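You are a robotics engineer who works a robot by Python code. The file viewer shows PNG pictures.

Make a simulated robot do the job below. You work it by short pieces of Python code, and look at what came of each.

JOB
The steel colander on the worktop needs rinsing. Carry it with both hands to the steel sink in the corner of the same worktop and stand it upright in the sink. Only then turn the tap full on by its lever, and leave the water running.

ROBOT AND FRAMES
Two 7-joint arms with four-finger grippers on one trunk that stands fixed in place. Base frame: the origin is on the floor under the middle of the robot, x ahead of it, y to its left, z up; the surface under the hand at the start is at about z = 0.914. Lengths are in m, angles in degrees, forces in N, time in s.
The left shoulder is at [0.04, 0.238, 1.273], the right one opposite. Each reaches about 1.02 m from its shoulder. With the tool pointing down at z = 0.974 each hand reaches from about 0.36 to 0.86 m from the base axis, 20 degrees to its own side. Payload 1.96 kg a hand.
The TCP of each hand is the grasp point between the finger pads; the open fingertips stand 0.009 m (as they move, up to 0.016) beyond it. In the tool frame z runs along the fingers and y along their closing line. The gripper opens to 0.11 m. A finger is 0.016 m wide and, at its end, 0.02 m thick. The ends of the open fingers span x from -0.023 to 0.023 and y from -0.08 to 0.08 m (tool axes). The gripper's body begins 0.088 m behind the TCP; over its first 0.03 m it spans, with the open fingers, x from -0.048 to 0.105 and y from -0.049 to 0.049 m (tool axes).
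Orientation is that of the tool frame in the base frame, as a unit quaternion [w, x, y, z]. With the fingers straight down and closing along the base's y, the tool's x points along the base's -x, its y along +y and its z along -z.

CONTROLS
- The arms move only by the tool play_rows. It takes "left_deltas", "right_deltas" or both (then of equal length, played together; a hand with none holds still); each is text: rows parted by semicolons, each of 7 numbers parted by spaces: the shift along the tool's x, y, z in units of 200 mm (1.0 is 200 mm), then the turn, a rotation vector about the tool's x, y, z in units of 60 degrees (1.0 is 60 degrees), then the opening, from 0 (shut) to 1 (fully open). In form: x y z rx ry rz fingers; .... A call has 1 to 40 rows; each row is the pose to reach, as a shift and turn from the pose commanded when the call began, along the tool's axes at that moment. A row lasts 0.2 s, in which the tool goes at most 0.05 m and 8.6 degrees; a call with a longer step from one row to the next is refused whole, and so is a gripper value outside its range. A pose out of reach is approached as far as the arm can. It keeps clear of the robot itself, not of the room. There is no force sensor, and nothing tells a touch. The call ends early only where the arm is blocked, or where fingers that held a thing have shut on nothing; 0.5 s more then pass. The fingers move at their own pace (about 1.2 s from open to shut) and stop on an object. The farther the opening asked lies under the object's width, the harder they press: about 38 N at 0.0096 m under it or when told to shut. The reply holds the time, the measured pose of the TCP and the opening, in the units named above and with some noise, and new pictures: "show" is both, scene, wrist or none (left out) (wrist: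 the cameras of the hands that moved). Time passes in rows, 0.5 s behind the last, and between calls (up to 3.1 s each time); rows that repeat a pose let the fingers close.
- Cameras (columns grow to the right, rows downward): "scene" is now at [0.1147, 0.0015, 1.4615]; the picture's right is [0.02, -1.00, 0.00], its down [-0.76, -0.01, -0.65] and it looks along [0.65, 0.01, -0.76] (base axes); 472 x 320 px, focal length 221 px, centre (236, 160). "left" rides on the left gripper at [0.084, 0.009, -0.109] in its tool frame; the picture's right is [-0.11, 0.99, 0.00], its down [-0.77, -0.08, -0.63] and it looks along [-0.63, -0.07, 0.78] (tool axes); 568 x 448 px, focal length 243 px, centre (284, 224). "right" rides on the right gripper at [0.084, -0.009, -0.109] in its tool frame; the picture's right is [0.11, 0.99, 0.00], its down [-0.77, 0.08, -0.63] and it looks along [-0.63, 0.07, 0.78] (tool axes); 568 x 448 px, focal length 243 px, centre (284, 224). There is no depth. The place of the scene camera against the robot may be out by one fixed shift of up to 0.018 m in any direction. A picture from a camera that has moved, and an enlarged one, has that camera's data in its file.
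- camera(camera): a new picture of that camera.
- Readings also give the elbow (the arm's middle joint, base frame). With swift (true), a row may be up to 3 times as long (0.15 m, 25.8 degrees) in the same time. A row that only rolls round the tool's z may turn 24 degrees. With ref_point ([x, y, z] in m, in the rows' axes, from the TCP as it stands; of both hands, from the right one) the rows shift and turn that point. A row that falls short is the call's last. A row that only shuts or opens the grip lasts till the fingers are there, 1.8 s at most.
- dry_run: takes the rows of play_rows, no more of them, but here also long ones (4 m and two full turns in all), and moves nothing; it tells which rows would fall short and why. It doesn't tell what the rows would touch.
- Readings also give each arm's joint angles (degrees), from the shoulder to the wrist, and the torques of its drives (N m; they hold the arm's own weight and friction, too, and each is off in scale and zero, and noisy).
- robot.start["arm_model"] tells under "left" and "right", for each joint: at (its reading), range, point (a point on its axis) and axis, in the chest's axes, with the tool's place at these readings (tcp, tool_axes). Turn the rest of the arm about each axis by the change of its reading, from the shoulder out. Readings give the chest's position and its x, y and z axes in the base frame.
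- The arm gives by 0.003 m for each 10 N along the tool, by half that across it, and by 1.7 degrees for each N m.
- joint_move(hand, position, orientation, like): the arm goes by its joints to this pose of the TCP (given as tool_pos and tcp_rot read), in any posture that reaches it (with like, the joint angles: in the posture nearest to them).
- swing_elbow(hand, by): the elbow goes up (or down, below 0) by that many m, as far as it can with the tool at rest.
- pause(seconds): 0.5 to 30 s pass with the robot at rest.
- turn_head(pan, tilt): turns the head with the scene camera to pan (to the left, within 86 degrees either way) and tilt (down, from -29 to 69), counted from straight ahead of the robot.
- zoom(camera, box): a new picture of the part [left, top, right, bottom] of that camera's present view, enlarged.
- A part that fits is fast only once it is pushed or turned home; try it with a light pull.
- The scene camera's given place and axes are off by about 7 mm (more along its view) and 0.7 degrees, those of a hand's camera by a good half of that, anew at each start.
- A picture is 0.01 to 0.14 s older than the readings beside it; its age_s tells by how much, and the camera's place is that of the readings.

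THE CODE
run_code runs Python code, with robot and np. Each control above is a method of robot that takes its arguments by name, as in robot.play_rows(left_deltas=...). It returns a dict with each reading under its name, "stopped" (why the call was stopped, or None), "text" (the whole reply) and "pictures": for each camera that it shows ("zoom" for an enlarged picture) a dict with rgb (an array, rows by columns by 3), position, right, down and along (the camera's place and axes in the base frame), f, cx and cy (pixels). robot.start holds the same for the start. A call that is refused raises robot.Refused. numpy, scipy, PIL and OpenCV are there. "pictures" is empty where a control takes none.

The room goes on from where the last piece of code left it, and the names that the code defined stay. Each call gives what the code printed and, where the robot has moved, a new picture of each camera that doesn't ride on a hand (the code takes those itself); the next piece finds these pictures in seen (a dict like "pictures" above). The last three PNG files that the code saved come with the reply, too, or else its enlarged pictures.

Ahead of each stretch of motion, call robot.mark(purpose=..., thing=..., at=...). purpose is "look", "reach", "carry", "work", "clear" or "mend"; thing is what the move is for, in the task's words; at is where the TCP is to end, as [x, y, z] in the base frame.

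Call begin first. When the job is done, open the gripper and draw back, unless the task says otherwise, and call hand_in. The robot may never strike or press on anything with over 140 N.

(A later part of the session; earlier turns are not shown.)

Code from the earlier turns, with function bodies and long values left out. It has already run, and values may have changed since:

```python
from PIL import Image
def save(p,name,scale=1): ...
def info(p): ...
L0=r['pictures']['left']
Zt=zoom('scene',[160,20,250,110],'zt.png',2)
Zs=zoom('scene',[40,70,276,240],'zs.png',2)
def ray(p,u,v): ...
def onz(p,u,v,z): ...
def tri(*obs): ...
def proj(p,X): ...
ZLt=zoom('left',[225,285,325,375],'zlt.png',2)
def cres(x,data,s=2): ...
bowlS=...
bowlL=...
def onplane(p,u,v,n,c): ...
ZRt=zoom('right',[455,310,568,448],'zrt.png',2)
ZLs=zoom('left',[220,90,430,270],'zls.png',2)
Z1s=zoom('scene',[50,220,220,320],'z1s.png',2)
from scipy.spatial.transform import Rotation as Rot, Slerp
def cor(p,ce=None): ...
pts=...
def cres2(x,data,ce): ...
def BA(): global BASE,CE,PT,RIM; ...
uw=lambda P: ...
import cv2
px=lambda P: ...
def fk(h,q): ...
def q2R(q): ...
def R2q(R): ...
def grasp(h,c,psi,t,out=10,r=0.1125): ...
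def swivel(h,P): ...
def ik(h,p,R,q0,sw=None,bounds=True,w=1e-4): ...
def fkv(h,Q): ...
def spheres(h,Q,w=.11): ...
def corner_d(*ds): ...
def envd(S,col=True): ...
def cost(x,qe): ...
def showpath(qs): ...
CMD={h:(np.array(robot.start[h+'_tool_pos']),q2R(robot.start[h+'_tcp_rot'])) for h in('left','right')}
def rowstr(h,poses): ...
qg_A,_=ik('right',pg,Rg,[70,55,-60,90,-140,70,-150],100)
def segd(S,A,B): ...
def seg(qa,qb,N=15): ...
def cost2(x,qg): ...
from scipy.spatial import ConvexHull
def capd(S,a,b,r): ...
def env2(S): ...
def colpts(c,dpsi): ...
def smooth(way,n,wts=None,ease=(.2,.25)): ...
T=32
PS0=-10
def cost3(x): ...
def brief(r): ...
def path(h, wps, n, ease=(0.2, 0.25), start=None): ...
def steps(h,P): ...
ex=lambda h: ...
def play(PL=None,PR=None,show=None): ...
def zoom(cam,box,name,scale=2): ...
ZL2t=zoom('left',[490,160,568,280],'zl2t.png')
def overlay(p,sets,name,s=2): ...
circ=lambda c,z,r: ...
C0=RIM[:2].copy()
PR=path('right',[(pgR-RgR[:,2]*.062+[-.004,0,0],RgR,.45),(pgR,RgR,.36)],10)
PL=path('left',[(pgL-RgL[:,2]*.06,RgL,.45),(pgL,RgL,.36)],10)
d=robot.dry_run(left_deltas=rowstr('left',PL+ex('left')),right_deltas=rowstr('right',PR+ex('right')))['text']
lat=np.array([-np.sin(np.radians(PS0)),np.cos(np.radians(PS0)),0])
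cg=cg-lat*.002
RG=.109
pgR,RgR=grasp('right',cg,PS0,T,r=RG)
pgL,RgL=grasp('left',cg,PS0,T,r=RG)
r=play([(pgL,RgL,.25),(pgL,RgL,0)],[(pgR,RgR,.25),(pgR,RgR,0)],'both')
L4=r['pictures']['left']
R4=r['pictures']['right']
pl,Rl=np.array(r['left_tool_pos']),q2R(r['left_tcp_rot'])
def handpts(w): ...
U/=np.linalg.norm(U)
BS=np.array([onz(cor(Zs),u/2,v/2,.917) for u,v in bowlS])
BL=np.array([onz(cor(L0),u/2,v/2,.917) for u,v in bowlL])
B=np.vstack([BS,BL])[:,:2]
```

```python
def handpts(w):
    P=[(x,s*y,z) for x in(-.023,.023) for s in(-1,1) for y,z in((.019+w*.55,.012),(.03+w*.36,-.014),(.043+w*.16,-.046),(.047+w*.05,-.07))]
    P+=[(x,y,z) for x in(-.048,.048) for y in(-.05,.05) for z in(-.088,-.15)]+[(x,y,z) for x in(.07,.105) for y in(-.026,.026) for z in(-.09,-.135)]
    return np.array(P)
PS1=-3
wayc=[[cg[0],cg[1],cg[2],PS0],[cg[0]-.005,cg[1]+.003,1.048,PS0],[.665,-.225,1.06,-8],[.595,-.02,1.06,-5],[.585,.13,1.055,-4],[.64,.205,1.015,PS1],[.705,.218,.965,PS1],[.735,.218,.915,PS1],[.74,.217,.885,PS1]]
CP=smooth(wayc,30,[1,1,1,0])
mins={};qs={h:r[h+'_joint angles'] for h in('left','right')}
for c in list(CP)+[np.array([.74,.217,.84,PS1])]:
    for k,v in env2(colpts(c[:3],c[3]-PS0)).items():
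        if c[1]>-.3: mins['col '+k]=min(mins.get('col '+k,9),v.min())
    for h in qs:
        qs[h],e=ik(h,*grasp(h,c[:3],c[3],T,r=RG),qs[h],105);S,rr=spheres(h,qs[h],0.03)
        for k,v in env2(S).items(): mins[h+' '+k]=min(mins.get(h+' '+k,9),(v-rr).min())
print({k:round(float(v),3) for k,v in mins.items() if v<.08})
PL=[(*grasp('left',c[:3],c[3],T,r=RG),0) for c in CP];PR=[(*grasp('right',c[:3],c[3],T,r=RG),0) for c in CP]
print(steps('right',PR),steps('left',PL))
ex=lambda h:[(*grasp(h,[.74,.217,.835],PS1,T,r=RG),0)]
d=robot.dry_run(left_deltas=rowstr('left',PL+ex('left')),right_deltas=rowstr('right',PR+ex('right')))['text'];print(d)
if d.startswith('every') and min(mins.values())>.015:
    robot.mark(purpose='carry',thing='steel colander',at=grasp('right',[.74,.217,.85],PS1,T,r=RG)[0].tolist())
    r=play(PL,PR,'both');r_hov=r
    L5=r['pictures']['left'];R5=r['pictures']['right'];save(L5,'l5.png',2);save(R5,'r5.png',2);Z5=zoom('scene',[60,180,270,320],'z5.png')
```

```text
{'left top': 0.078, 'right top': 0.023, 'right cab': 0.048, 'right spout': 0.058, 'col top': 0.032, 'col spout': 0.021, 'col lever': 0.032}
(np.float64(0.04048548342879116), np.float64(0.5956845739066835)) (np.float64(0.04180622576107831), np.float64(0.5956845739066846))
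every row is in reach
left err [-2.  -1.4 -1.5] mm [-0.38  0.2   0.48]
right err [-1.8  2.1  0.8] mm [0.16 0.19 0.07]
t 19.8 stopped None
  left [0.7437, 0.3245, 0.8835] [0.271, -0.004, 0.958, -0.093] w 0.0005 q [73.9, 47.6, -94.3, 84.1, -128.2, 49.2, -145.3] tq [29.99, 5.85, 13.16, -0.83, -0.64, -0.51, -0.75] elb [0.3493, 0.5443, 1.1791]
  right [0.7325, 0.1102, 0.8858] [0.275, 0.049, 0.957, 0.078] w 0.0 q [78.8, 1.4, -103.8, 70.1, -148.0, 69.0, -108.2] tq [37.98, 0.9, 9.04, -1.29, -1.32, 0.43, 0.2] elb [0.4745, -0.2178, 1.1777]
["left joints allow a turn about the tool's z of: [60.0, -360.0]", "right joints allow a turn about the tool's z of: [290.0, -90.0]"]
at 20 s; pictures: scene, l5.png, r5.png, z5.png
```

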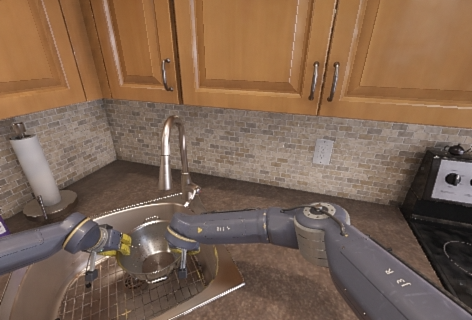

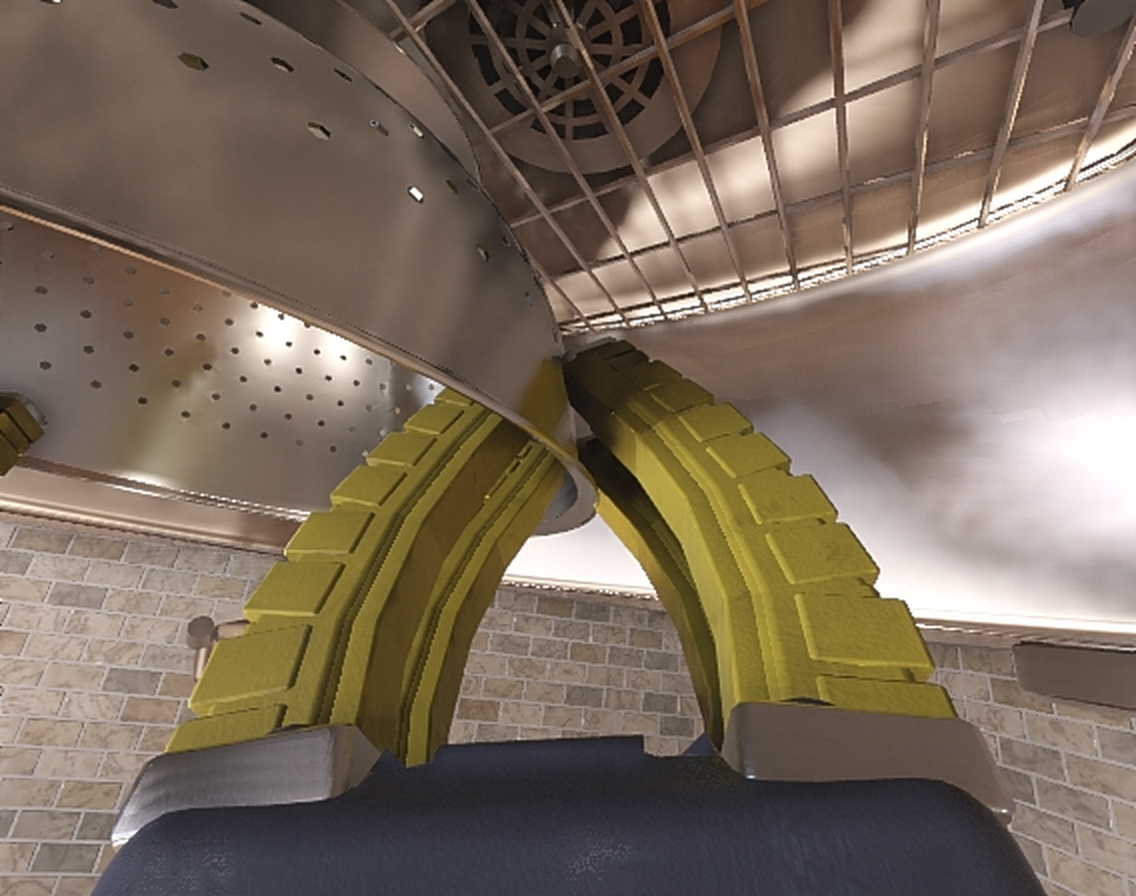

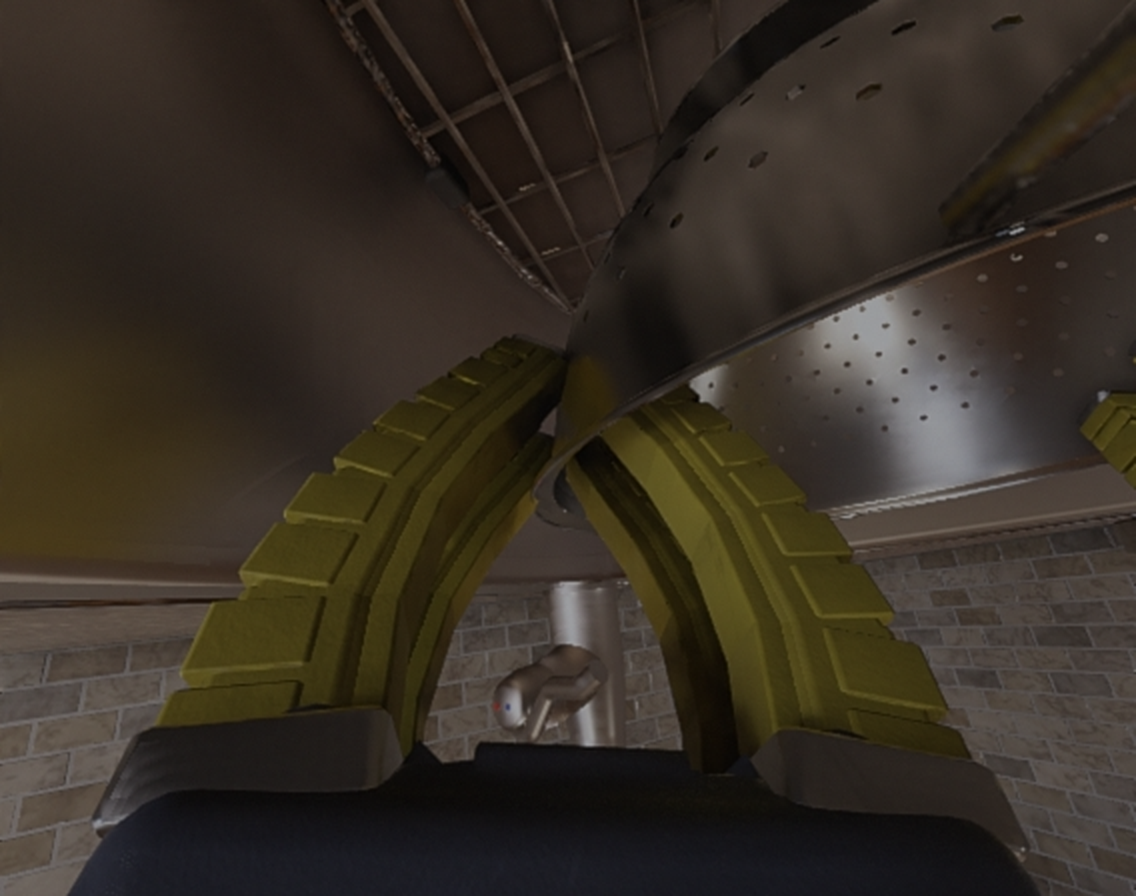

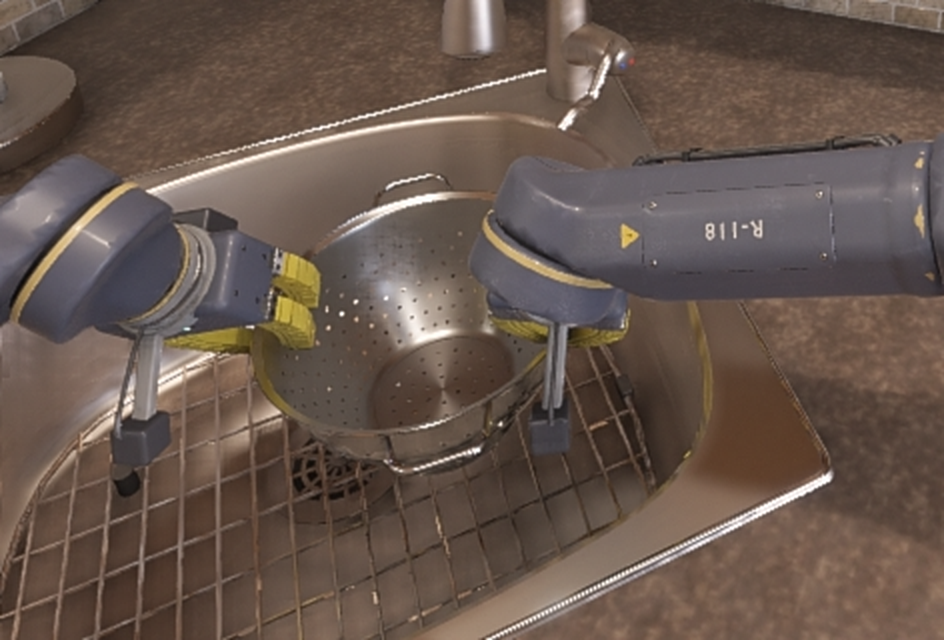

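```python
pts['drain'].append((L5,563,62));pts['bumpR'].append((R5,446,187));pts['tip'].append((L5,201,630))
ZR5t=zoom('right',[230,280,330,380],'zr5t.png')
def rect(p,z,x0=.6,x1=.92,y0=.02,y1=.52,res=.0006):
    xs=np.arange(x1,x0,-res);ys=np.arange(y1,y0,-res);Xg,Yg=np.meshgrid(xs,ys,indexing='ij')
    uv=proj(cor(p),np.stack([Xg,Yg,z+0*Xg],-1)).astype('float32')
    return cv2.remap(np.asarray(p['rgb']).astype('uint8'),uv[...,0],uv[...,1],cv2.INTER_LINEAR)
cl=[(495,135),(540,110),(600,80),(668,47),(742,10),(585,197),(641,177),(699,153),(765,128),(838,100),(927,66),(1031,28)]
cr=[(450,122),(506,95),(570,62),(503,203),(551,182),(604,160)]
cz=[(528,430),(581,412),(700,362),(765,328),(640,292),(692,272),(748,250),(800,226),(853,204),(908,181),(312,436),(362,415),(410,392),(455,372),(497,354),(545,334),(592,313)]
for z in(.74,.75,.76):
    print(z)
    for p,c in((L5,cl),(R5,cr),(ZLs,cz)):
        A=uw(np.array([onz(cor(p),u/2,v/2,z) for u,v in c]))*1000;print('  u',A[:,0].round(1));print('  w',A[:,1].round(1))
Image.fromarray(np.vstack([np.hstack([rect(ZLs,.75),rect(L5,.75)]),np.hstack([rect(Z1s,.75),np.clip(rect(R5,.75)*2.,0,255).astype('uint8')])])).save('rect.png')
```

```text
0.74
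  u [-44.2 -20.    7.6  34.4  59.5 -23.1   6.   33.   59.7  85.4 112.4 139.3]
  w [11.9 10.9 10.8 11.  10.9 56.8 57.1 55.8 55.5 55.1 54.8 55. ]
  u [-217.9 -192.5 -165.5 -217.3 -191.5 -165.1]
  w [-71.5 -71.8 -72.8 -25.6 -26.5 -27. ]
  u [ -12.4   16.1   79.4  113.5   62.3   88.   115.   140.   164.7  189.7 -116.5  -87.7  -60.   -34.9  -12.2   13.2   37.8]
  w [-118.  -116.1 -117.  -121.  -164.9 -163.9 -163.  -163.9 -163.6 -163.4 -162.8 -162.6 -164.  -164.4 -164.4 -164.2 -164.7]
0.75
  u [-37.7 -14.8  11.3  36.8  60.6 -17.8   9.8  35.5  60.8  85.2 110.8 136.3]
  w [ 6.3  5.4  5.3  5.5  5.3 48.9 49.2 48.  47.7 47.3 47.  47.2]
  u [-214.1 -190.  -164.4 -213.6 -189.1 -164.1]
  w [-78.2 -78.4 -79.4 -34.6 -35.5 -35.9]
  u [ -11.7   16.3   78.5  112.    61.7   86.9  113.5  138.1  162.3  186.9 -114.   -85.7  -58.5  -33.9  -11.5   13.5   37.6]
  w [-123.4 -121.5 -122.4 -126.3 -169.4 -168.4 -167.6 -168.4 -168.1 -168.  -167.4 -167.2 -168.5 -168.9 -169.  -168.7 -169.2]
0.76
  u [-31.3  -9.5  15.1  39.2  61.7 -12.4  13.7  38.   61.9  84.9 109.2 133.3]
  w [ 0.7 -0.2 -0.3 -0.1 -0.2 41.  41.3 40.1 39.9 39.5 39.2 39.4]
  u [-210.3 -187.6 -163.4 -209.9 -186.7 -163.1]
  w [-84.8 -85.  -85.9 -43.6 -44.5 -44.9]
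  u [ -11.    16.5   77.6  110.5   61.1   85.8  112.   136.1  159.9  184.1 -111.5  -83.7  -56.9  -32.8  -10.8   13.7   37.5]
  w [-128.8 -126.9 -127.8 -131.6 -174.  -173.  -172.1 -173.  -172.7 -172.5 -171.9 -171.8 -173.1 -173.5 -173.5 -173.3 -173.7]
at 20 s; pictures: zr5t.png, rect.png
```

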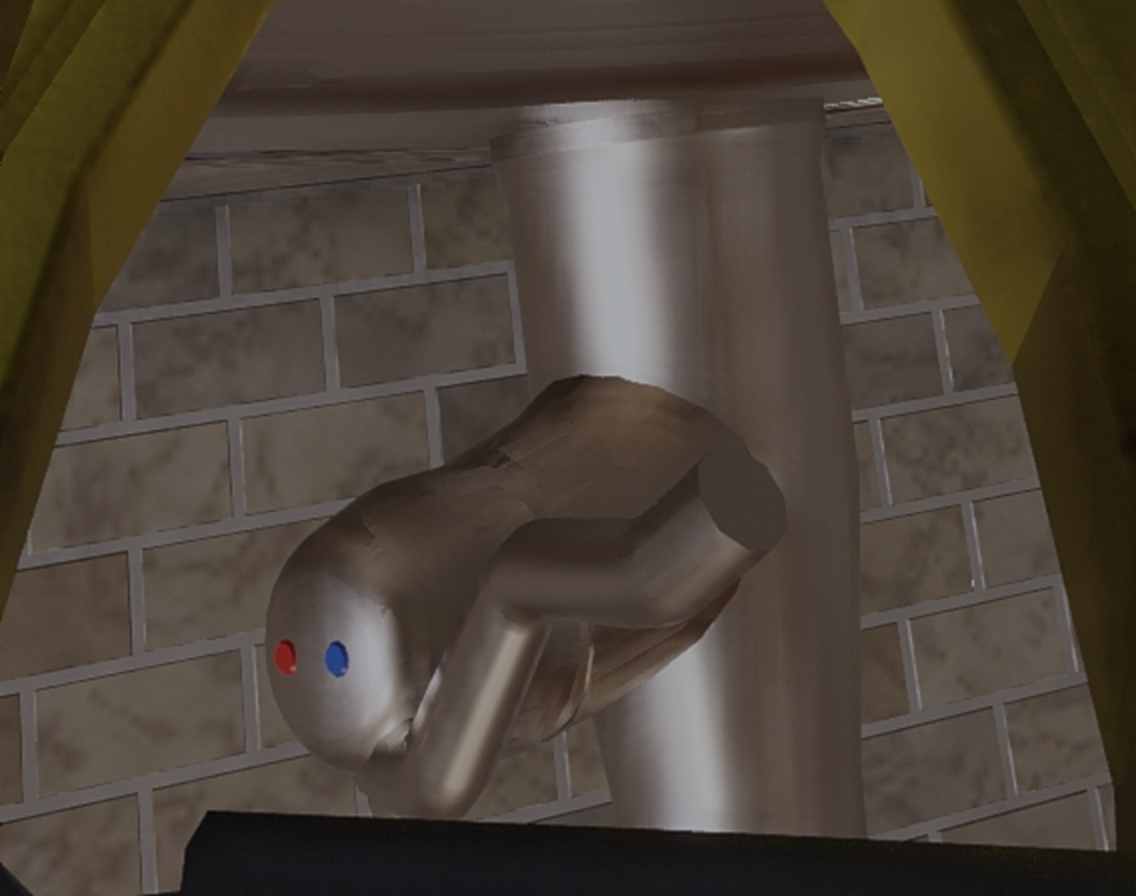

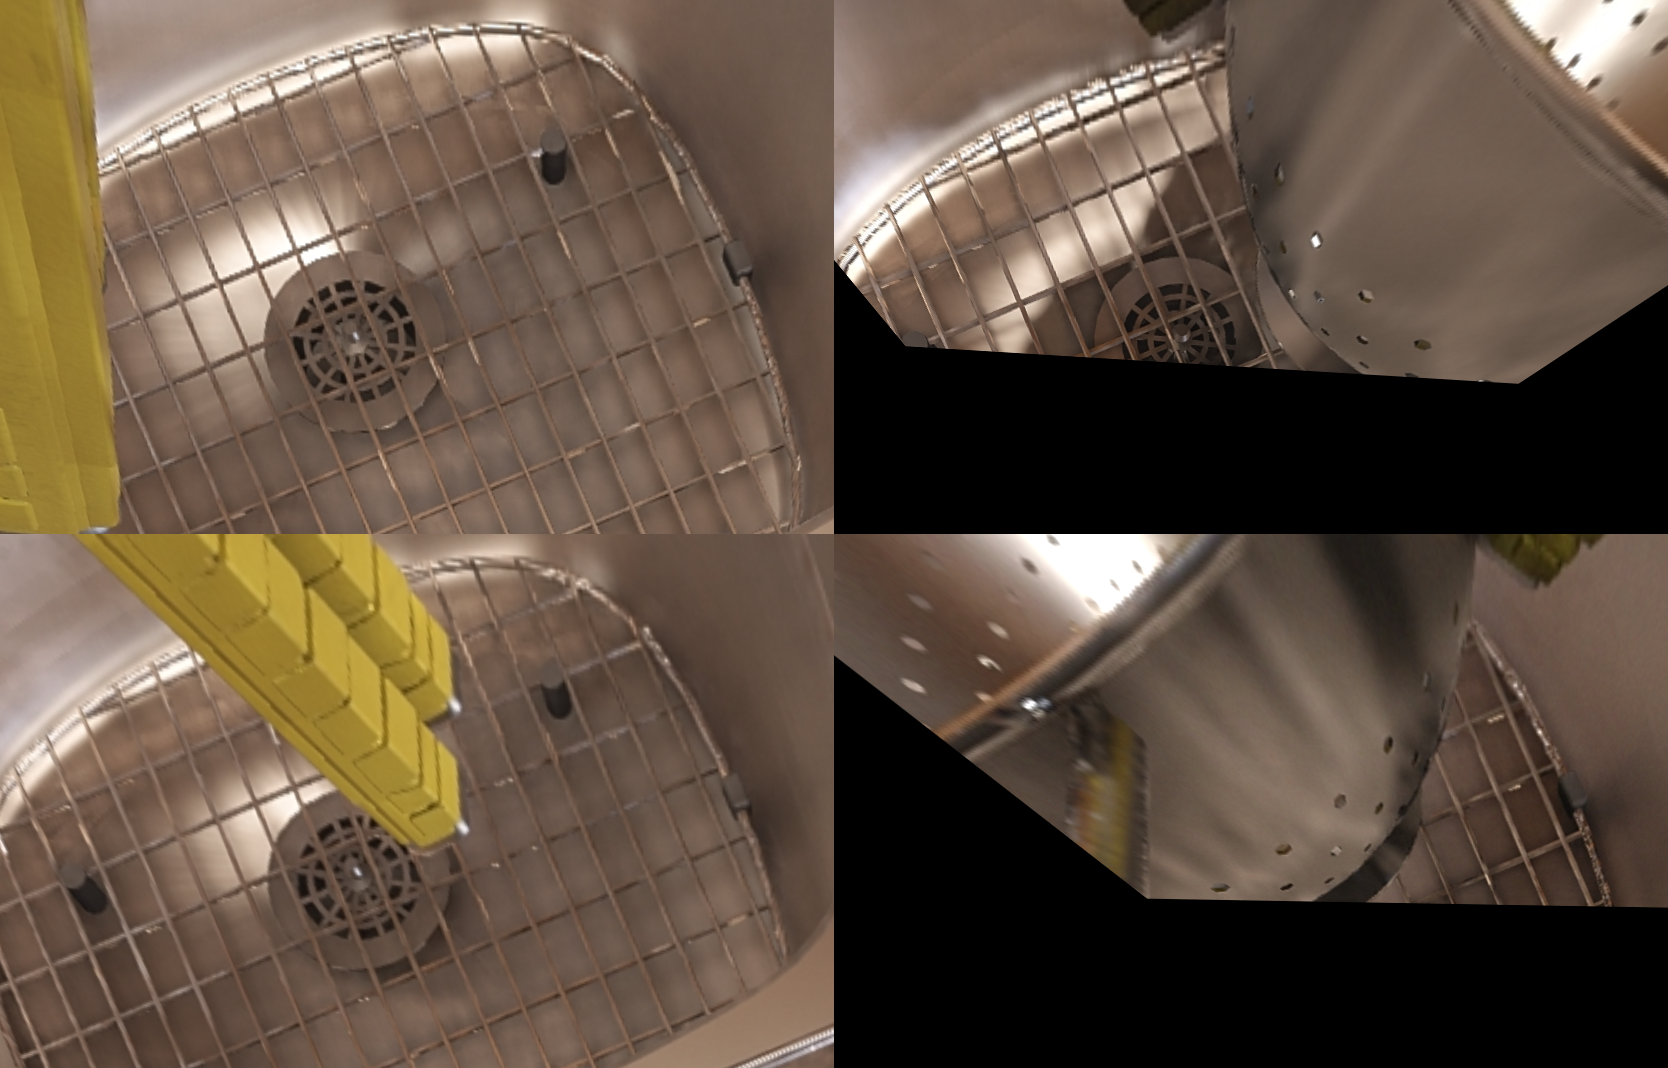

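```python
CP=smooth([[.74,.217,.885],[.74,.217,.857]],6,ease=(.15,.6))
PL=[(*grasp('left',c,PS1,T,r=RG),0) for c in CP];PR=[(*grasp('right',c,PS1,T,r=RG),0) for c in CP]
robot.mark(purpose='carry',thing='steel colander',at=PR[-1][0].tolist())
r=play(PL,PR,'both')
L6=r['pictures']['left'];R6=r['pictures']['right'];save(L6,'l6.png',2);save(R6,'r6.png',2);Z6=zoom('scene',[60,180,270,320],'z6.png')
```

```text
left err [-0.8 -0.2  1.7] mm [-0.46  0.08  0.35]
right err [0.  2.1 3.4] mm [0.27 0.07 0.09]
t 21.2 stopped None
  left [0.7449, 0.3257, 0.8587] [0.272, -0.003, 0.958, -0.094] w 0.0011 q [71.5, 46.5, -94.1, 81.8, -128.5, 46.6, -145.0] tq [26.77, 7.2, 9.65, -0.07, -0.6, 0.18, -0.82] elb [0.352, 0.538, 1.167]
  right [0.7343, 0.1102, 0.8604] [0.276, 0.049, 0.957, 0.079] w 0.0008 q [76.5, 0.6, -104.3, 67.3, -148.7, 66.5, -107.7] tq [32.1, 1.21, 6.83, -1.12, -0.53, 0.78, 0.46] elb [0.4675, -0.2099, 1.1606]
["left joints allow a turn about the tool's z of: [70.0, -360.0]", "right joints allow a turn about the tool's z of: [290.0, -90.0]"]
at 21 s; pictures: scene, l6.png, r6.png, z6.png
```

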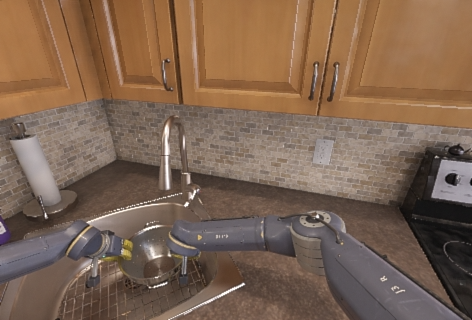

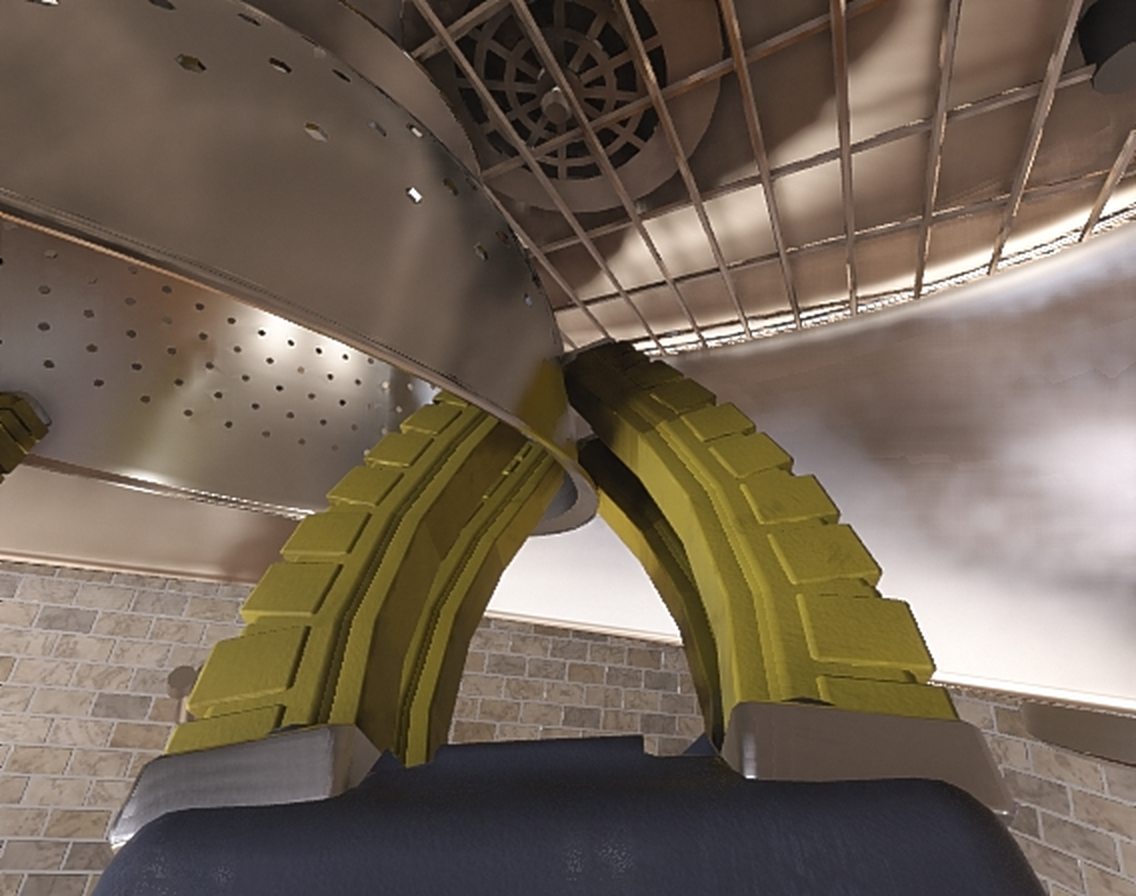

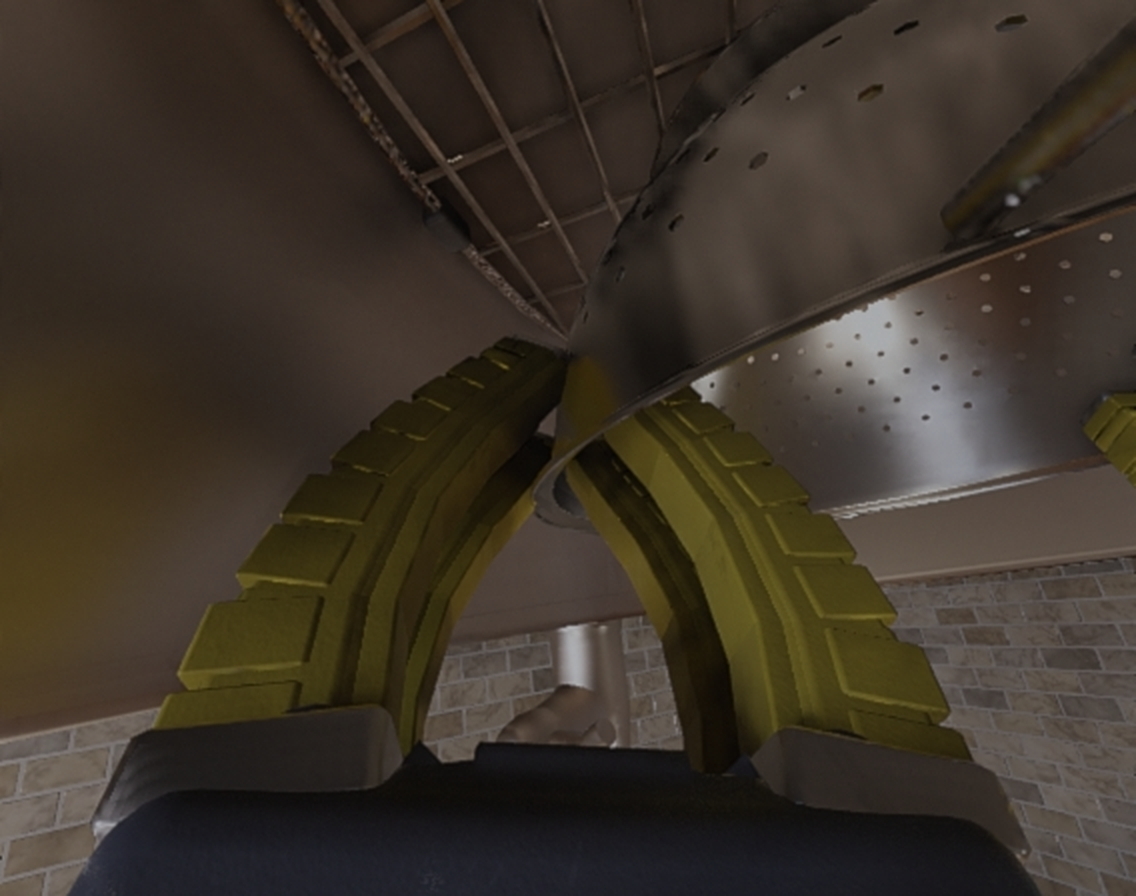

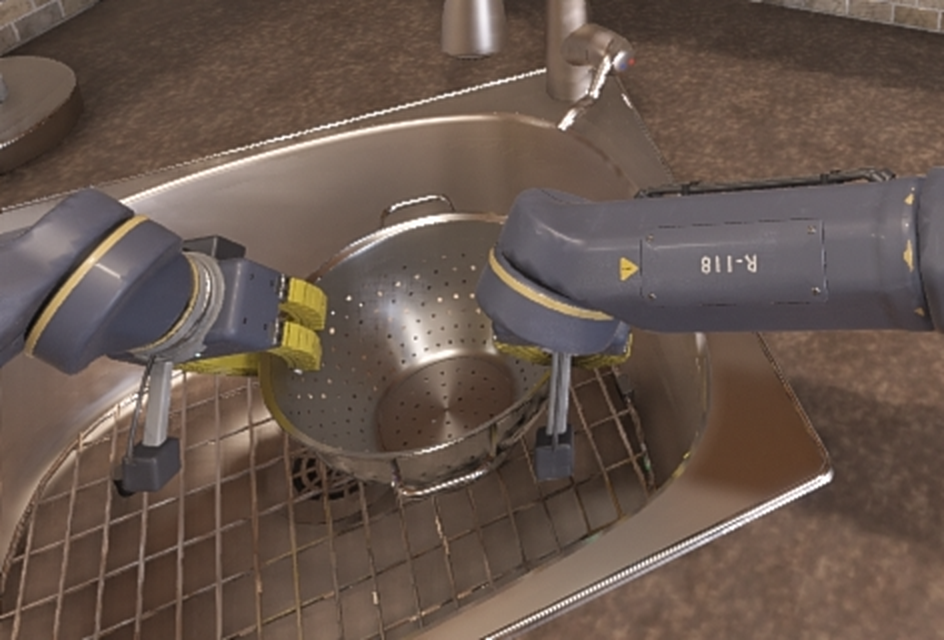

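```python
pts['tip'].append((ZR5t,742,498));pts['bend'].append((ZR5t,527,570));pts['red'].append((ZR5t,286,657));pts['blue'].append((ZR5t,336,659))
pts['bend2']=[(ZR5t,655,575),(ZLt,490,262),(ZRt,715,152),(Zt,510,508)]
pts['top']=[(ZR5t,450,790),(ZLt,388,455),(ZRt,627,262),(Zt,564,425)]
BA()
cap=(PT['red']+PT['blue'])/2;a=cap-PT['collar'];a[2]=0;print(np.linalg.norm(a));a/=np.linalg.norm(a);up=np.array([0,0,1.]);fv=np.cross(a,up)
print('a',a,'f',fv,'dots',(PT['blue']-PT['red'])/np.linalg.norm(PT['blue']-PT['red']))
for n in('top','bend','bend2','tip'): print(n,np.array([(PT[n]-cap)@v for v in(a,fv,up)]))
def leverpose(th,side,tilt=22,yaw=0,f0=.064,z0=-.013,a0=.004,sl=-10):
    Q=Rot.from_rotvec(-a*np.radians(th)).as_matrix()
    p=cap+a*a0+Q@(fv*f0+up*z0)
    z=Rot.from_euler('z',yaw,degrees=True).apply(-a*np.cos(np.radians(tilt))-up*np.sin(np.radians(tilt)))
    x=side*Q@(fv*np.cos(np.radians(sl))+up*np.sin(np.radians(sl)));x=x-z*(x@z);x/=np.linalg.norm(x)
    return p,np.stack([x,np.cross(z,x),z],1)
for side in(1,-1):
    q=r['right_joint angles']
    for th in(0,30,60,90):
        p,R=leverpose(th,side);q,e=ik('right',p,R,q,85,False);S,rr=spheres('right',q,.04)
        print(side,th,p,q.round(),round(e,4),'rot %.0f'%np.degrees(Rot.from_matrix(CMD['right'][1].T@R).magnitude()),' '.join('%s %.3f'%(k,(v-rr).min()) for k,v in env2(S).items() if (v-rr).min()<.07))
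```

```text
[[-0.007 -0.009  0.012 -0.019  0.007 -0.012]
 [ 0.003  0.001 -0.007  0.009  0.011  0.001]
 [ 0.003  0.002 -0.004  0.003  0.005 -0.003]]
col [ 0.745 -0.353  1.039  0.12   0.061  0.915] [0.001 0.002 0.001 0.    0.    0.001] rms 1.2316924545281334
drain [0.731 0.31  0.738] [0.001 0.002 0.001] [[3.0, -4.0], [-1.0, 4.0], [2.0, 4.0], [2.0, -1.0], [0.0, -1.0]]
FR [ 0.558 -0.072  0.916] [0.002 0.002 0.002] [[0.0, -1.0], [2.0, -8.0], [0.0, -1.0]]
FL [0.336 0.459 0.92 ] [0.001 0.003 0.002] [[4.0, -0.0], [4.0, -0.0]]
corner [ 0.458 -0.022  0.916] [0.001 0.002 0.001] [[1.0, -2.0], [2.0, -8.0], [-1.0, 1.0]]
tip [0.858 0.126 0.964] [0.001 0.002 0.001] [[-0.0, -1.0], [-0.0, 0.0], [-0.0, 2.0], [-2.0, 5.0], [0.0, -1.0], [-0.0, 3.0]]
bend [0.893 0.102 0.973] [0.002 0.002 0.001] [[-0.0, -1.0], [1.0, -5.0], [-3.0, 4.0], [-5.0, 7.0], [-1.0, 1.0]]
red [0.927 0.069 0.984] [0.001 0.002 0.001] [[1.0, 0.0], [2.0, -5.0], [-1.0, 3.0], [-1.0, 1.0], [1.0, 1.0]]
blue [0.92  0.076 0.984] [0.001 0.002 0.001] [[1.0, -1.0], [1.0, -4.0], [-2.0, 4.0], [-1.0, 0.0], [1.0, 1.0]]
wallc [1.411 0.599 0.915] [0.005 0.004 0.002] [[0.0, -0.0], [0.0, -0.0]]
footR [0.844 0.19  0.741] [0.007 0.003 0.008] [[-0.0, -3.0], [0.0, -0.0], [1.0, 2.0]]
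bumpR [0.763 0.078 0.757] [0.004 0.002 0.005] [[-1.0, -3.0], [-1.0, 2.0], [1.0, 1.0], [0.0, -0.0]]
bumpL [0.597 0.512 0.733] [0.006 0.007 0.011] [[1.0, -0.0], [1.0, -0.0]]
nh [ 0.605 -0.4    1.036] [0.001 0.002 0.001] [[-1.0, -1.0], [8.0, -6.0], [4.0, 2.0], [-0.0, 0.0]]
fh [ 0.888 -0.354  1.037] [0.001 0.002 0.001] [[1.0, -0.0], [-0.0, -1.0], [0.0, 2.0], [-1.0, 4.0]]
spout [0.782 0.169 1.094] [0.005 0.002 0.003] [[2.0, 0.0], [1.0, 2.0], [0.0, 6.0]]
collar [0.986 0.131 1.046] [0.002 0.002 0.001] [[1.0, -3.0], [0.0, -1.0], [-1.0, 1.0]]
bend2 [0.871 0.116 0.972] [0.002 0.002 0.001] [[1.0, 1.0], [1.0, -3.0], [-1.0, -0.0], [1.0, -2.0]]
top [0.915 0.089 0.999] [0.001 0.002 0.001] [[-3.0, -1.0], [5.0, 0.0], [3.0, -1.0], [1.0, -8.0]]
0.08554544397647207
a [-0.726 -0.688  0.   ] f [-0.688  0.726  0.   ] dots [-0.71   0.704 -0.005]
top [-0.005  0.018  0.016]
bend [ 0.002  0.042 -0.011]
bend2 [ 0.008  0.068 -0.012]
tip [ 0.01   0.084 -0.02 ]
1 0 [0.876 0.116 0.971] [  76.    4. -100.   48. -113.    6.  -82.] 0.0 rot 58 top 0.012 spout 0.055 tap 0.036 lever 0.030
1 30 [0.878 0.115 1.004] [  79.    6.  -99.   51. -118.    9.  -49.] 0.0 rot 79 top 0.037 spout 0.008 tap 0.032 lever 0.007
1 60 [0.891 0.101 1.033] [  81.    7.  -98.   50. -101.   11.  -37.] 0.0 rot 105 top 0.067 spout 0.020 tap 0.029 lever 0.011
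1 90 [0.912 0.079 1.048] [ 82.   6. -97.  45. -73.  13. -35.] 0.0 rot 133 tap 0.028 lever 0.032
-1 0 [0.876 0.116 0.971] [  76.    4. -100.   48. -113.    6. -262.] 0.0 rot 141 top 0.012 spout 0.055 tap 0.036 lever 0.030
-1 30 [0.878 0.115 1.004] [  79.    6.  -99.   51. -118.    9. -229.] 0.0 rot 116 top 0.037 spout 0.056 tap 0.032 lever 0.007
-1 60 [0.891 0.101 1.033] [  81.    7.  -98.   50. -102.   11. -217.] 0.0 rot 90 top 0.058 spout 0.052 tap 0.029 lever 0.011
-1 90 [0.912 0.079 1.048] [  82.    6.  -97.   45.  -74.   13. -215.] 0.0 rot 64 top 0.061 tap 0.028 lever 0.032
at 21 s; pictures: none, as the robot has not moved
```

```python
def leverpose(th,tilt,yaw,f0=.066,z0=-.013,a0=.006,sl=-10,deep=.007):
    Q=Rot.from_rotvec(-a*np.radians(th)).as_matrix()
    p=cap+a*a0+Q@(fv*f0+up*z0)
    z=Rot.from_euler('z',yaw,degrees=True).apply(-a*np.cos(np.radians(tilt))-up*np.sin(np.radians(tilt)))
    x=Q@(fv*np.cos(np.radians(sl))+up*np.sin(np.radians(sl))+a*.18);x=x-z*(x@z);x/=np.linalg.norm(x)
    return p+z*deep,np.stack([x,np.cross(z,x),z],1)
for tilt,yaw in((25,0),(25,10),(25,18),(20,12),(30,12)):
    q=r['right_joint angles']
    for th in(0,20,35,50,70,90):
        p,R=leverpose(th,tilt-th*.12,yaw);q,e=ik('right',p,R,q,85,False);S,rr=spheres('right',q,.03)
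        print(tilt,yaw,th,p,q.round(),round(e,4),' '.join('%s %.3f'%(k,(v-rr).min()) for k,v in env2(S).items() if (v-rr).min()<.07 and k!='lever'))
```

```text
25 0 0 [0.878 0.12  0.968] [  77.    3. -100.   46. -100.   10. -101.] 0.0 top 0.016 spout 0.053 tap 0.036
25 0 20 [0.878 0.121 0.991] [  78.    4.  -99.   49. -113.    9.  -67.] 0.0 top 0.032 spout 0.027 tap 0.034
25 0 35 [0.882 0.117 1.008] [  79.    5.  -99.   50. -118.    7.  -48.] 0.0 top 0.046 spout 0.006 tap 0.032
25 0 50 [0.888 0.111 1.024] [  79.    6.  -99.   50. -115.    6.  -34.] 0.0 top 0.060 spout 0.013 tap 0.029
25 0 70 [0.9   0.098 1.039] [ 80.   6. -98.  48. -81.   3. -45.] 0.0 spout 0.036 tap 0.026
25 0 90 [0.915 0.082 1.048] [ 79.   6. -98.  44.  -8.   5. -98.] 0.0 tap 0.024
25 10 0 [0.877 0.121 0.968] [  76.    1.  -99.   36.  -37.   21. -170.] 0.0 top 0.014 spout 0.059 tap 0.039
25 10 20 [0.877 0.122 0.991] [  77.    3.  -99.   40.  -34.   19. -152.] 0.0 top 0.031 spout 0.031 tap 0.036
25 10 35 [0.881 0.118 1.008] [  78.    4.  -98.   41.  -31.   18. -141.] 0.0 top 0.046 spout 0.024 tap 0.033
25 10 50 [0.887 0.112 1.024] [  79.    4.  -98.   41.  -25.   19. -133.] 0.0 top 0.060 spout 0.033 tap 0.030
25 10 70 [0.899 0.099 1.039] [  79.    4.  -98.   38.  -17.   22. -122.] 0.0 spout 0.052 tap 0.026
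25 10 90 [0.914 0.083 1.048] [  79.    3.  -97.   31.  -11.   28. -111.] 0.0 tap 0.023
25 18 0 [0.877 0.122 0.968] [  75.   -6.  -98.   16. -187.  -43.   12.] 0.0 top 0.013 spout 0.066 tap 0.041
25 18 20 [0.876 0.122 0.991] [  77.   -2.  -98.   26. -188.  -37.   29.] 0.0 top 0.031 spout 0.040 tap 0.037
25 18 35 [0.88  0.119 1.008] [  78.   -1.  -98.   28. -186.  -37.   41.] 0.0 top 0.046 spout 0.038 tap 0.034
25 18 50 [0.886 0.112 1.024] [  78.   -0.  -98.   26. -183.  -38.   53.] 0.0 top 0.061 spout 0.049 tap 0.031
25 18 70 [0.898 0.099 1.039] [  78.   -3.  -97.   19. -176.  -45.   69.] 0.0 spout 0.066 tap 0.027
25 18 90 [0.913 0.084 1.048] [  78.   -5.  -90.   10. -178.  -52.   87.] 0.0069 tap 0.024
20 12 0 [0.877 0.122 0.968] [  75.    0.  -99.   33. -185.  -24.    0.] 0.0 top 0.015 spout 0.068 tap 0.040
20 12 20 [0.877 0.122 0.992] [  76.    2.  -99.   37. -181.  -21.   15.] 0.0 top 0.031 spout 0.041 tap 0.037
20 12 35 [0.881 0.118 1.009] [  77.    3.  -98.   38. -178.  -21.   26.] 0.0 top 0.046 spout 0.035 tap 0.034
20 12 50 [0.887 0.112 1.024] [  77.    4.  -98.   38. -174.  -23.   37.] 0.0 top 0.059 spout 0.042 tap 0.031
20 12 70 [0.899 0.099 1.04 ] [  78.    3.  -98.   34. -168.  -27.   54.] 0.0 spout 0.062 tap 0.027
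20 12 90 [0.914 0.083 1.049] [  77.    1.  -97.   25. -163.  -35.   73.] 0.0 tap 0.024
30 12 0 [0.877 0.121 0.967] [  77.   -1.  -99.   31.  -47.   29. -164.] 0.0 top 0.013 spout 0.054 tap 0.039
30 12 20 [0.877 0.122 0.991] [  79.    1.  -98.   36.  -46.   26. -145.] 0.0 top 0.031 spout 0.025 tap 0.035
30 12 35 [0.88  0.118 1.008] [  79.    2.  -98.   37.  -44.   25. -133.] 0.0 top 0.045 spout 0.021 tap 0.032
30 12 50 [0.887 0.111 1.023] [  80.    3.  -98.   37.  -39.   26. -123.] 0.0 top 0.060 spout 0.032 tap 0.029
30 12 70 [0.899 0.099 1.039] [  80.    3.  -97.   34.  -32.   28. -112.] 0.0 spout 0.049 tap 0.025
30 12 90 [0.914 0.083 1.047] [  80.    1.  -97.   27.  -25.   34. -102.] 0.0 tap 0.022
at 21 s; pictures: none, as the robot has not moved
```

```python
TI,YA=24,7
LP=lambda th,**k:leverpose(th,TI-th*.12,YA,**k)
p0,R0_=LP(0);pR,RR=CMD['right'];pL,RL=CMD['left']
g1=.27
ppl=p0-R0_[:,2]*.05
sl=lambda A,B,s:Slerp([0,1],Rot.from_matrix([A,B]))(s).as_matrix()
wR=[(pR-RR[:,2]*.05+[0,.006,.008],RR,g1),(np.array([.715,.095,.965]),sl(RR,R0_,.2),.3),(np.array([.785,.07,1.003]),sl(RR,R0_,.75),.33),(ppl,R0_,.35)]
PR=[(pR,RR,g1)]+path('right',wR,16,start=(pR,RR,g1))
RLe=Rot.from_euler('z',-20,degrees=True).as_matrix()@grasp('left',cg,PS1,28,out=5)[1]
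wL=[(pL-RL[:,2]*.05+[0,-.003,.008],RL,g1),(np.array([.60,.36,1.04]),RLe,1.)]
PL=[(pL,RL,g1)]+path('left',wL,16,start=(pL,RL,g1))
print(steps('right',PR),steps('left',PL))
for h,P in(('right',PR),('left',PL)):
    q=r[h+'_joint angles']
    for p,R,g in P[::2]:
        q,e=ik(h,p,R,q,88);S,rr=spheres(h,q,g*.11)
        print(h,p,q.round(),round(e,4),' '.join('%s %.3f'%(k,(v-rr).min()) for k,v in env2(S).items() if (v-rr).min()<.07))
exR=[(p0,R0_,.3)]+[(*LP(th),.12) for th in range(10,101,10)]
print(robot.dry_run(left_deltas=rowstr('left',PL+[PL[-1]]*len(exR)),right_deltas=rowstr('right',PR+exR))['text'])
```

```text
(np.float64(0.025128344364519228), np.float64(6.030557586310786)) (np.float64(0.019422487491143704), np.float64(3.09062515284626))
right [0.734 0.108 0.857] [  74.    1. -101.   67. -152.   69. -110.] 0.0 top 0.028
right [0.718 0.108 0.879] [  76.    3. -100.   73. -154.   73. -109.] 0.0 top 0.036
right [0.708 0.106 0.926] [  80.    5.  -99.   80. -153.   77. -108.] 0.0 top 0.044
right [0.716 0.094 0.966] [  82.   11.  -97.   85. -149.   69. -101.] 0.0 top 0.046
right [0.735 0.083 0.987] [  82.   15.  -96.   86. -144.   56.  -94.] 0.0 top 0.050 spout 0.069
right [0.765 0.072 1.   ] [  81.   18.  -96.   82. -137.   41.  -89.] 0.0 top 0.049
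right [0.799 0.071 1.002] [  79.   18.  -95.   75. -127.   26.  -88.] 0.0 top 0.045 spout 0.065
right [0.834 0.08  0.994] [  78.   14.  -96.   64. -105.   15. -102.] 0.0 top 0.036 spout 0.069 tap 0.068 lever 0.053
right [0.849 0.086 0.988] [  77.   12.  -96.   58.  -84.   12. -120.] 0.0 top 0.030 tap 0.054 lever 0.042
left [0.746 0.326 0.857] [  67.   46.  -87.   82. -132.   51. -149.] 0.0 
left [0.738 0.327 0.872] [  68.   48.  -87.   84. -132.   52. -148.] 0.0 
left [0.721 0.331 0.905] [  71.   51.  -87.   91. -133.   56. -147.] 0.0 
left [0.7   0.336 0.935] [  73.   55.  -87.   96. -133.   59. -147.] 0.0 
left [0.678 0.341 0.964] [  76.   58.  -88.  101. -131.   61. -150.] 0.0 
left [0.655 0.347 0.991] [  79.   61.  -88.  105. -128.   64. -156.] 0.0 
left [0.63  0.353 1.016] [  83.   64.  -89.  108. -124.   66. -164.] 0.0 
left [0.609 0.358 1.034] [  86.   66.  -91.  111. -120.   68. -171.] 0.0 
left [0.6  0.36 1.04] [  99.   67. -107.  112. -114.   62. -171.] 0.0002 
every row is in reach
at 21 s; pictures: scene
```

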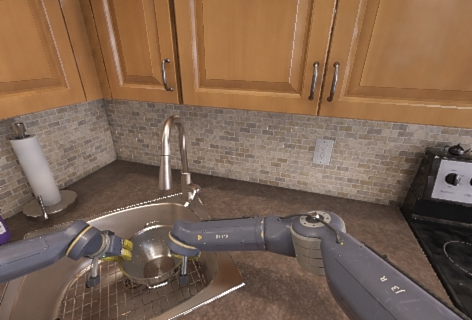

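```python
g1=.32
wR=[(pR-RR[:,2]*.05+[0,.001,.008],RR,g1),(np.array([.715,.095,.965]),sl(RR,R0_,.2),g1),(np.array([.785,.07,1.003]),sl(RR,R0_,.75),g1),(ppl,R0_,g1)]
PR=path('right',wR,16,start=(pR,RR,g1))
RLe=Rot.from_euler('z',-9,degrees=True).as_matrix()@grasp('left',cg,PS1,32,out=5)[1]
wL=[(pL-RL[:,2]*.05+[0,0,.008],RL,g1),(pL-RL[:,2]*.08+[0,0,.008],RL,g1),(np.array([.57,.35,1.05]),RLe,1.)]
PL=path('left',wL,16,start=(pL,RL,g1))
d=robot.dry_run(left_deltas=rowstr('left',PL+[PL[-1]]*len(exR)),right_deltas=rowstr('right',PR+exR))['text'];print(d)
if d.startswith('every'):
    robot.mark(purpose='clear',thing='steel colander',at=pR.tolist())
    r=play([(pL,RL,g1)],[(pR,RR,g1)])
    if r['left_width']>.03 and r['right_width']>.03:
        robot.mark(purpose='reach',thing='lever of the tap',at=p0.tolist())
        r=play(PL,PR,'both');r_pre=r
        L7=r['pictures']['left'];R7=r['pictures']['right'];save(L7,'l7.png',2)
        overlay(R7,[(np.array([PT[n] for n in('tip','bend2','bend','top','red','blue')]),(0,255,0))],'r7.png');Z7=zoom('scene',[60,160,270,320],'z7.png')
```

```text
every row is in reach
left err [-1.   1.1 -0.9] mm [0.01 0.18 0.35]
right err [0.7 0.3 0.1] mm [-0.06  0.09 -0.  ]
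t 22.2 stopped None
  left [0.7447, 0.327, 0.8561] [0.271, -0.002, 0.958, -0.09] w 0.0359 q [71.4, 46.6, -94.3, 81.8, -129.1, 46.7, -144.8] tq [29.06, 2.79, 12.44, 1.87, -0.06, -0.45, -0.3] elb [0.3516, 0.5384, 1.1659]
  right [0.735, 0.1084, 0.8571] [0.276, 0.049, 0.957, 0.076] w 0.0359 q [76.4, 0.7, -104.5, 67.3, -148.9, 66.6, -107.7] tq [35.28, -2.23, 8.27, -0.66, -0.73, -0.05, 0.3] elb [0.4692, -0.2085, 1.162]
["left joints allow a turn about the tool's z of: [70.0, -360.0]", "right joints allow a turn about the tool's z of: [290.0, -90.0]"]
left err [-1.6  1.5 -2. ] mm [0.35 0.05 0.27]
right err [-0.6  0.3 -0.2] mm [-0.09  0.04 -0.09]
t 25.9 stopped None
  left [0.5684, 0.3515, 1.048] [0.269, 0.087, 0.957, -0.067] w 0.11 q [89.6, 70.3, -94.7, 122.9, -132.1, 69.9, -150.9] tq [19.54, -0.57, 11.94, -0.1, -0.17, -0.49, -0.47] elb [0.2225, 0.6447, 1.2672]
  right [0.8481, 0.0861, 0.988] [0.23, 0.212, 0.812, 0.493] w 0.0359 q [67.2, 11.0, -74.1, 57.8, -106.2, 25.6, -123.2] tq [37.34, -1.24, 8.04, 3.61, -0.07, -1.04, 0.5] elb [0.4486, -0.2928, 1.1115]
["left joints allow a turn about the tool's z of: [20.0, -360.0]", "right joints allow a turn about the tool's z of: [340.0, -50.0]"]
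at 26 s; pictures: scene, l7.png, r7.png, z7.png
```

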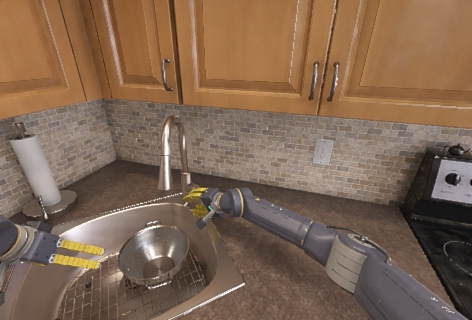

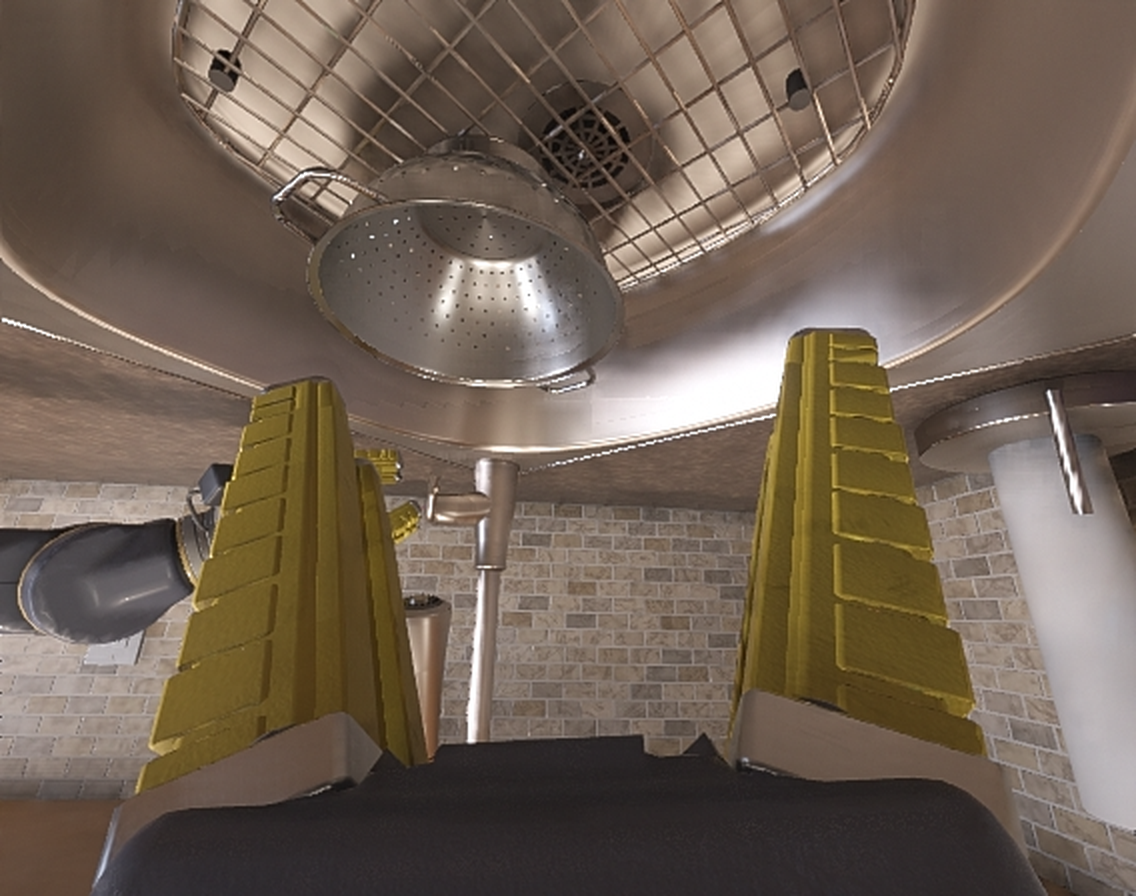

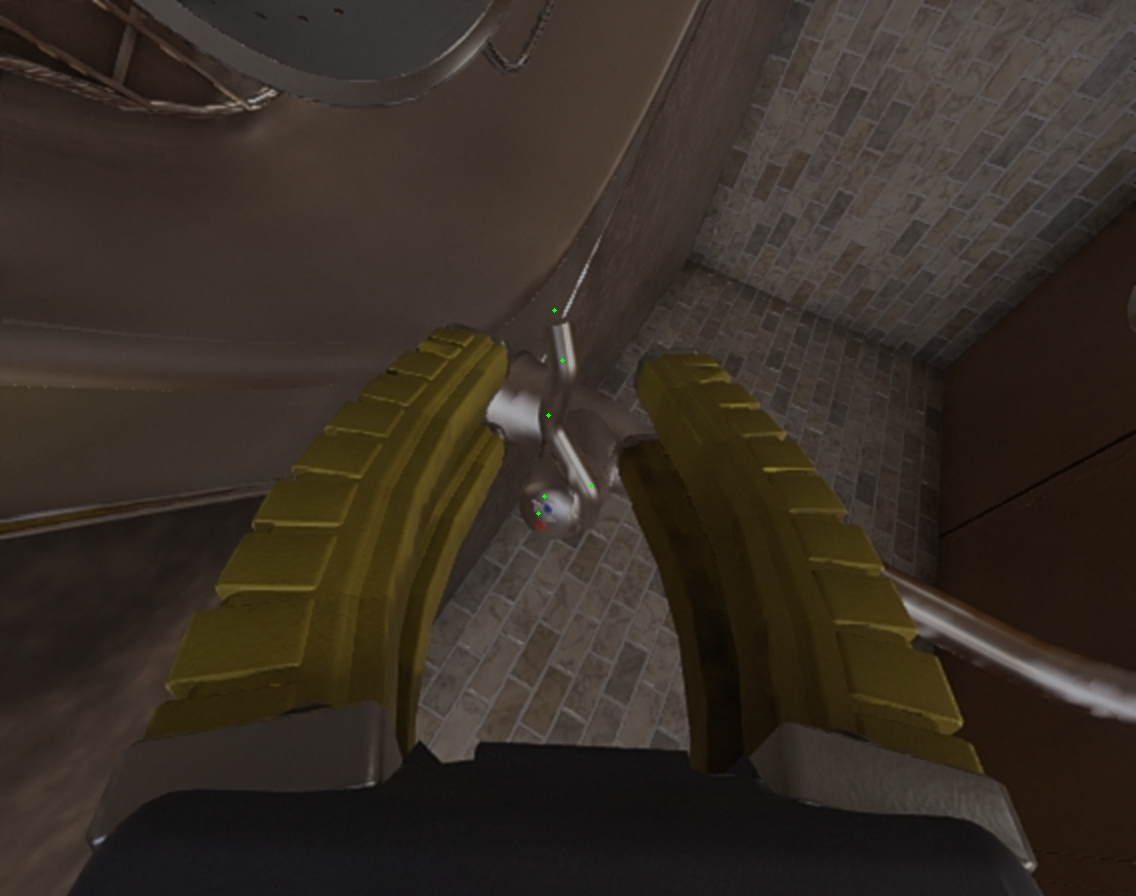

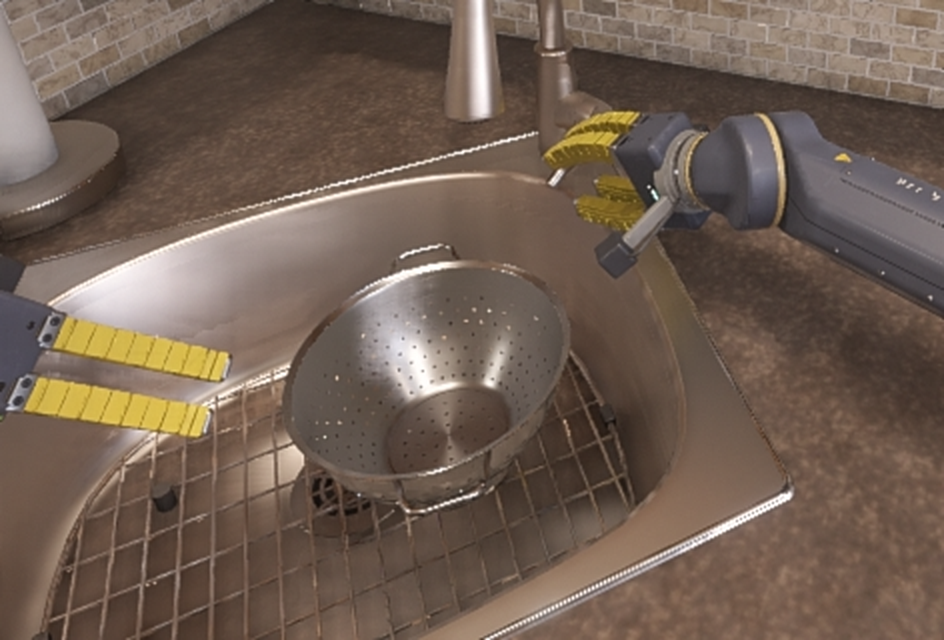

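```python
ZR7=zoom('right',[210,150,360,280],'zr7.png');ZL7=zoom('left',[170,210,280,320],'zl7.png')
```

```text
at 26 s; pictures: zr7.png, zl7.png
```

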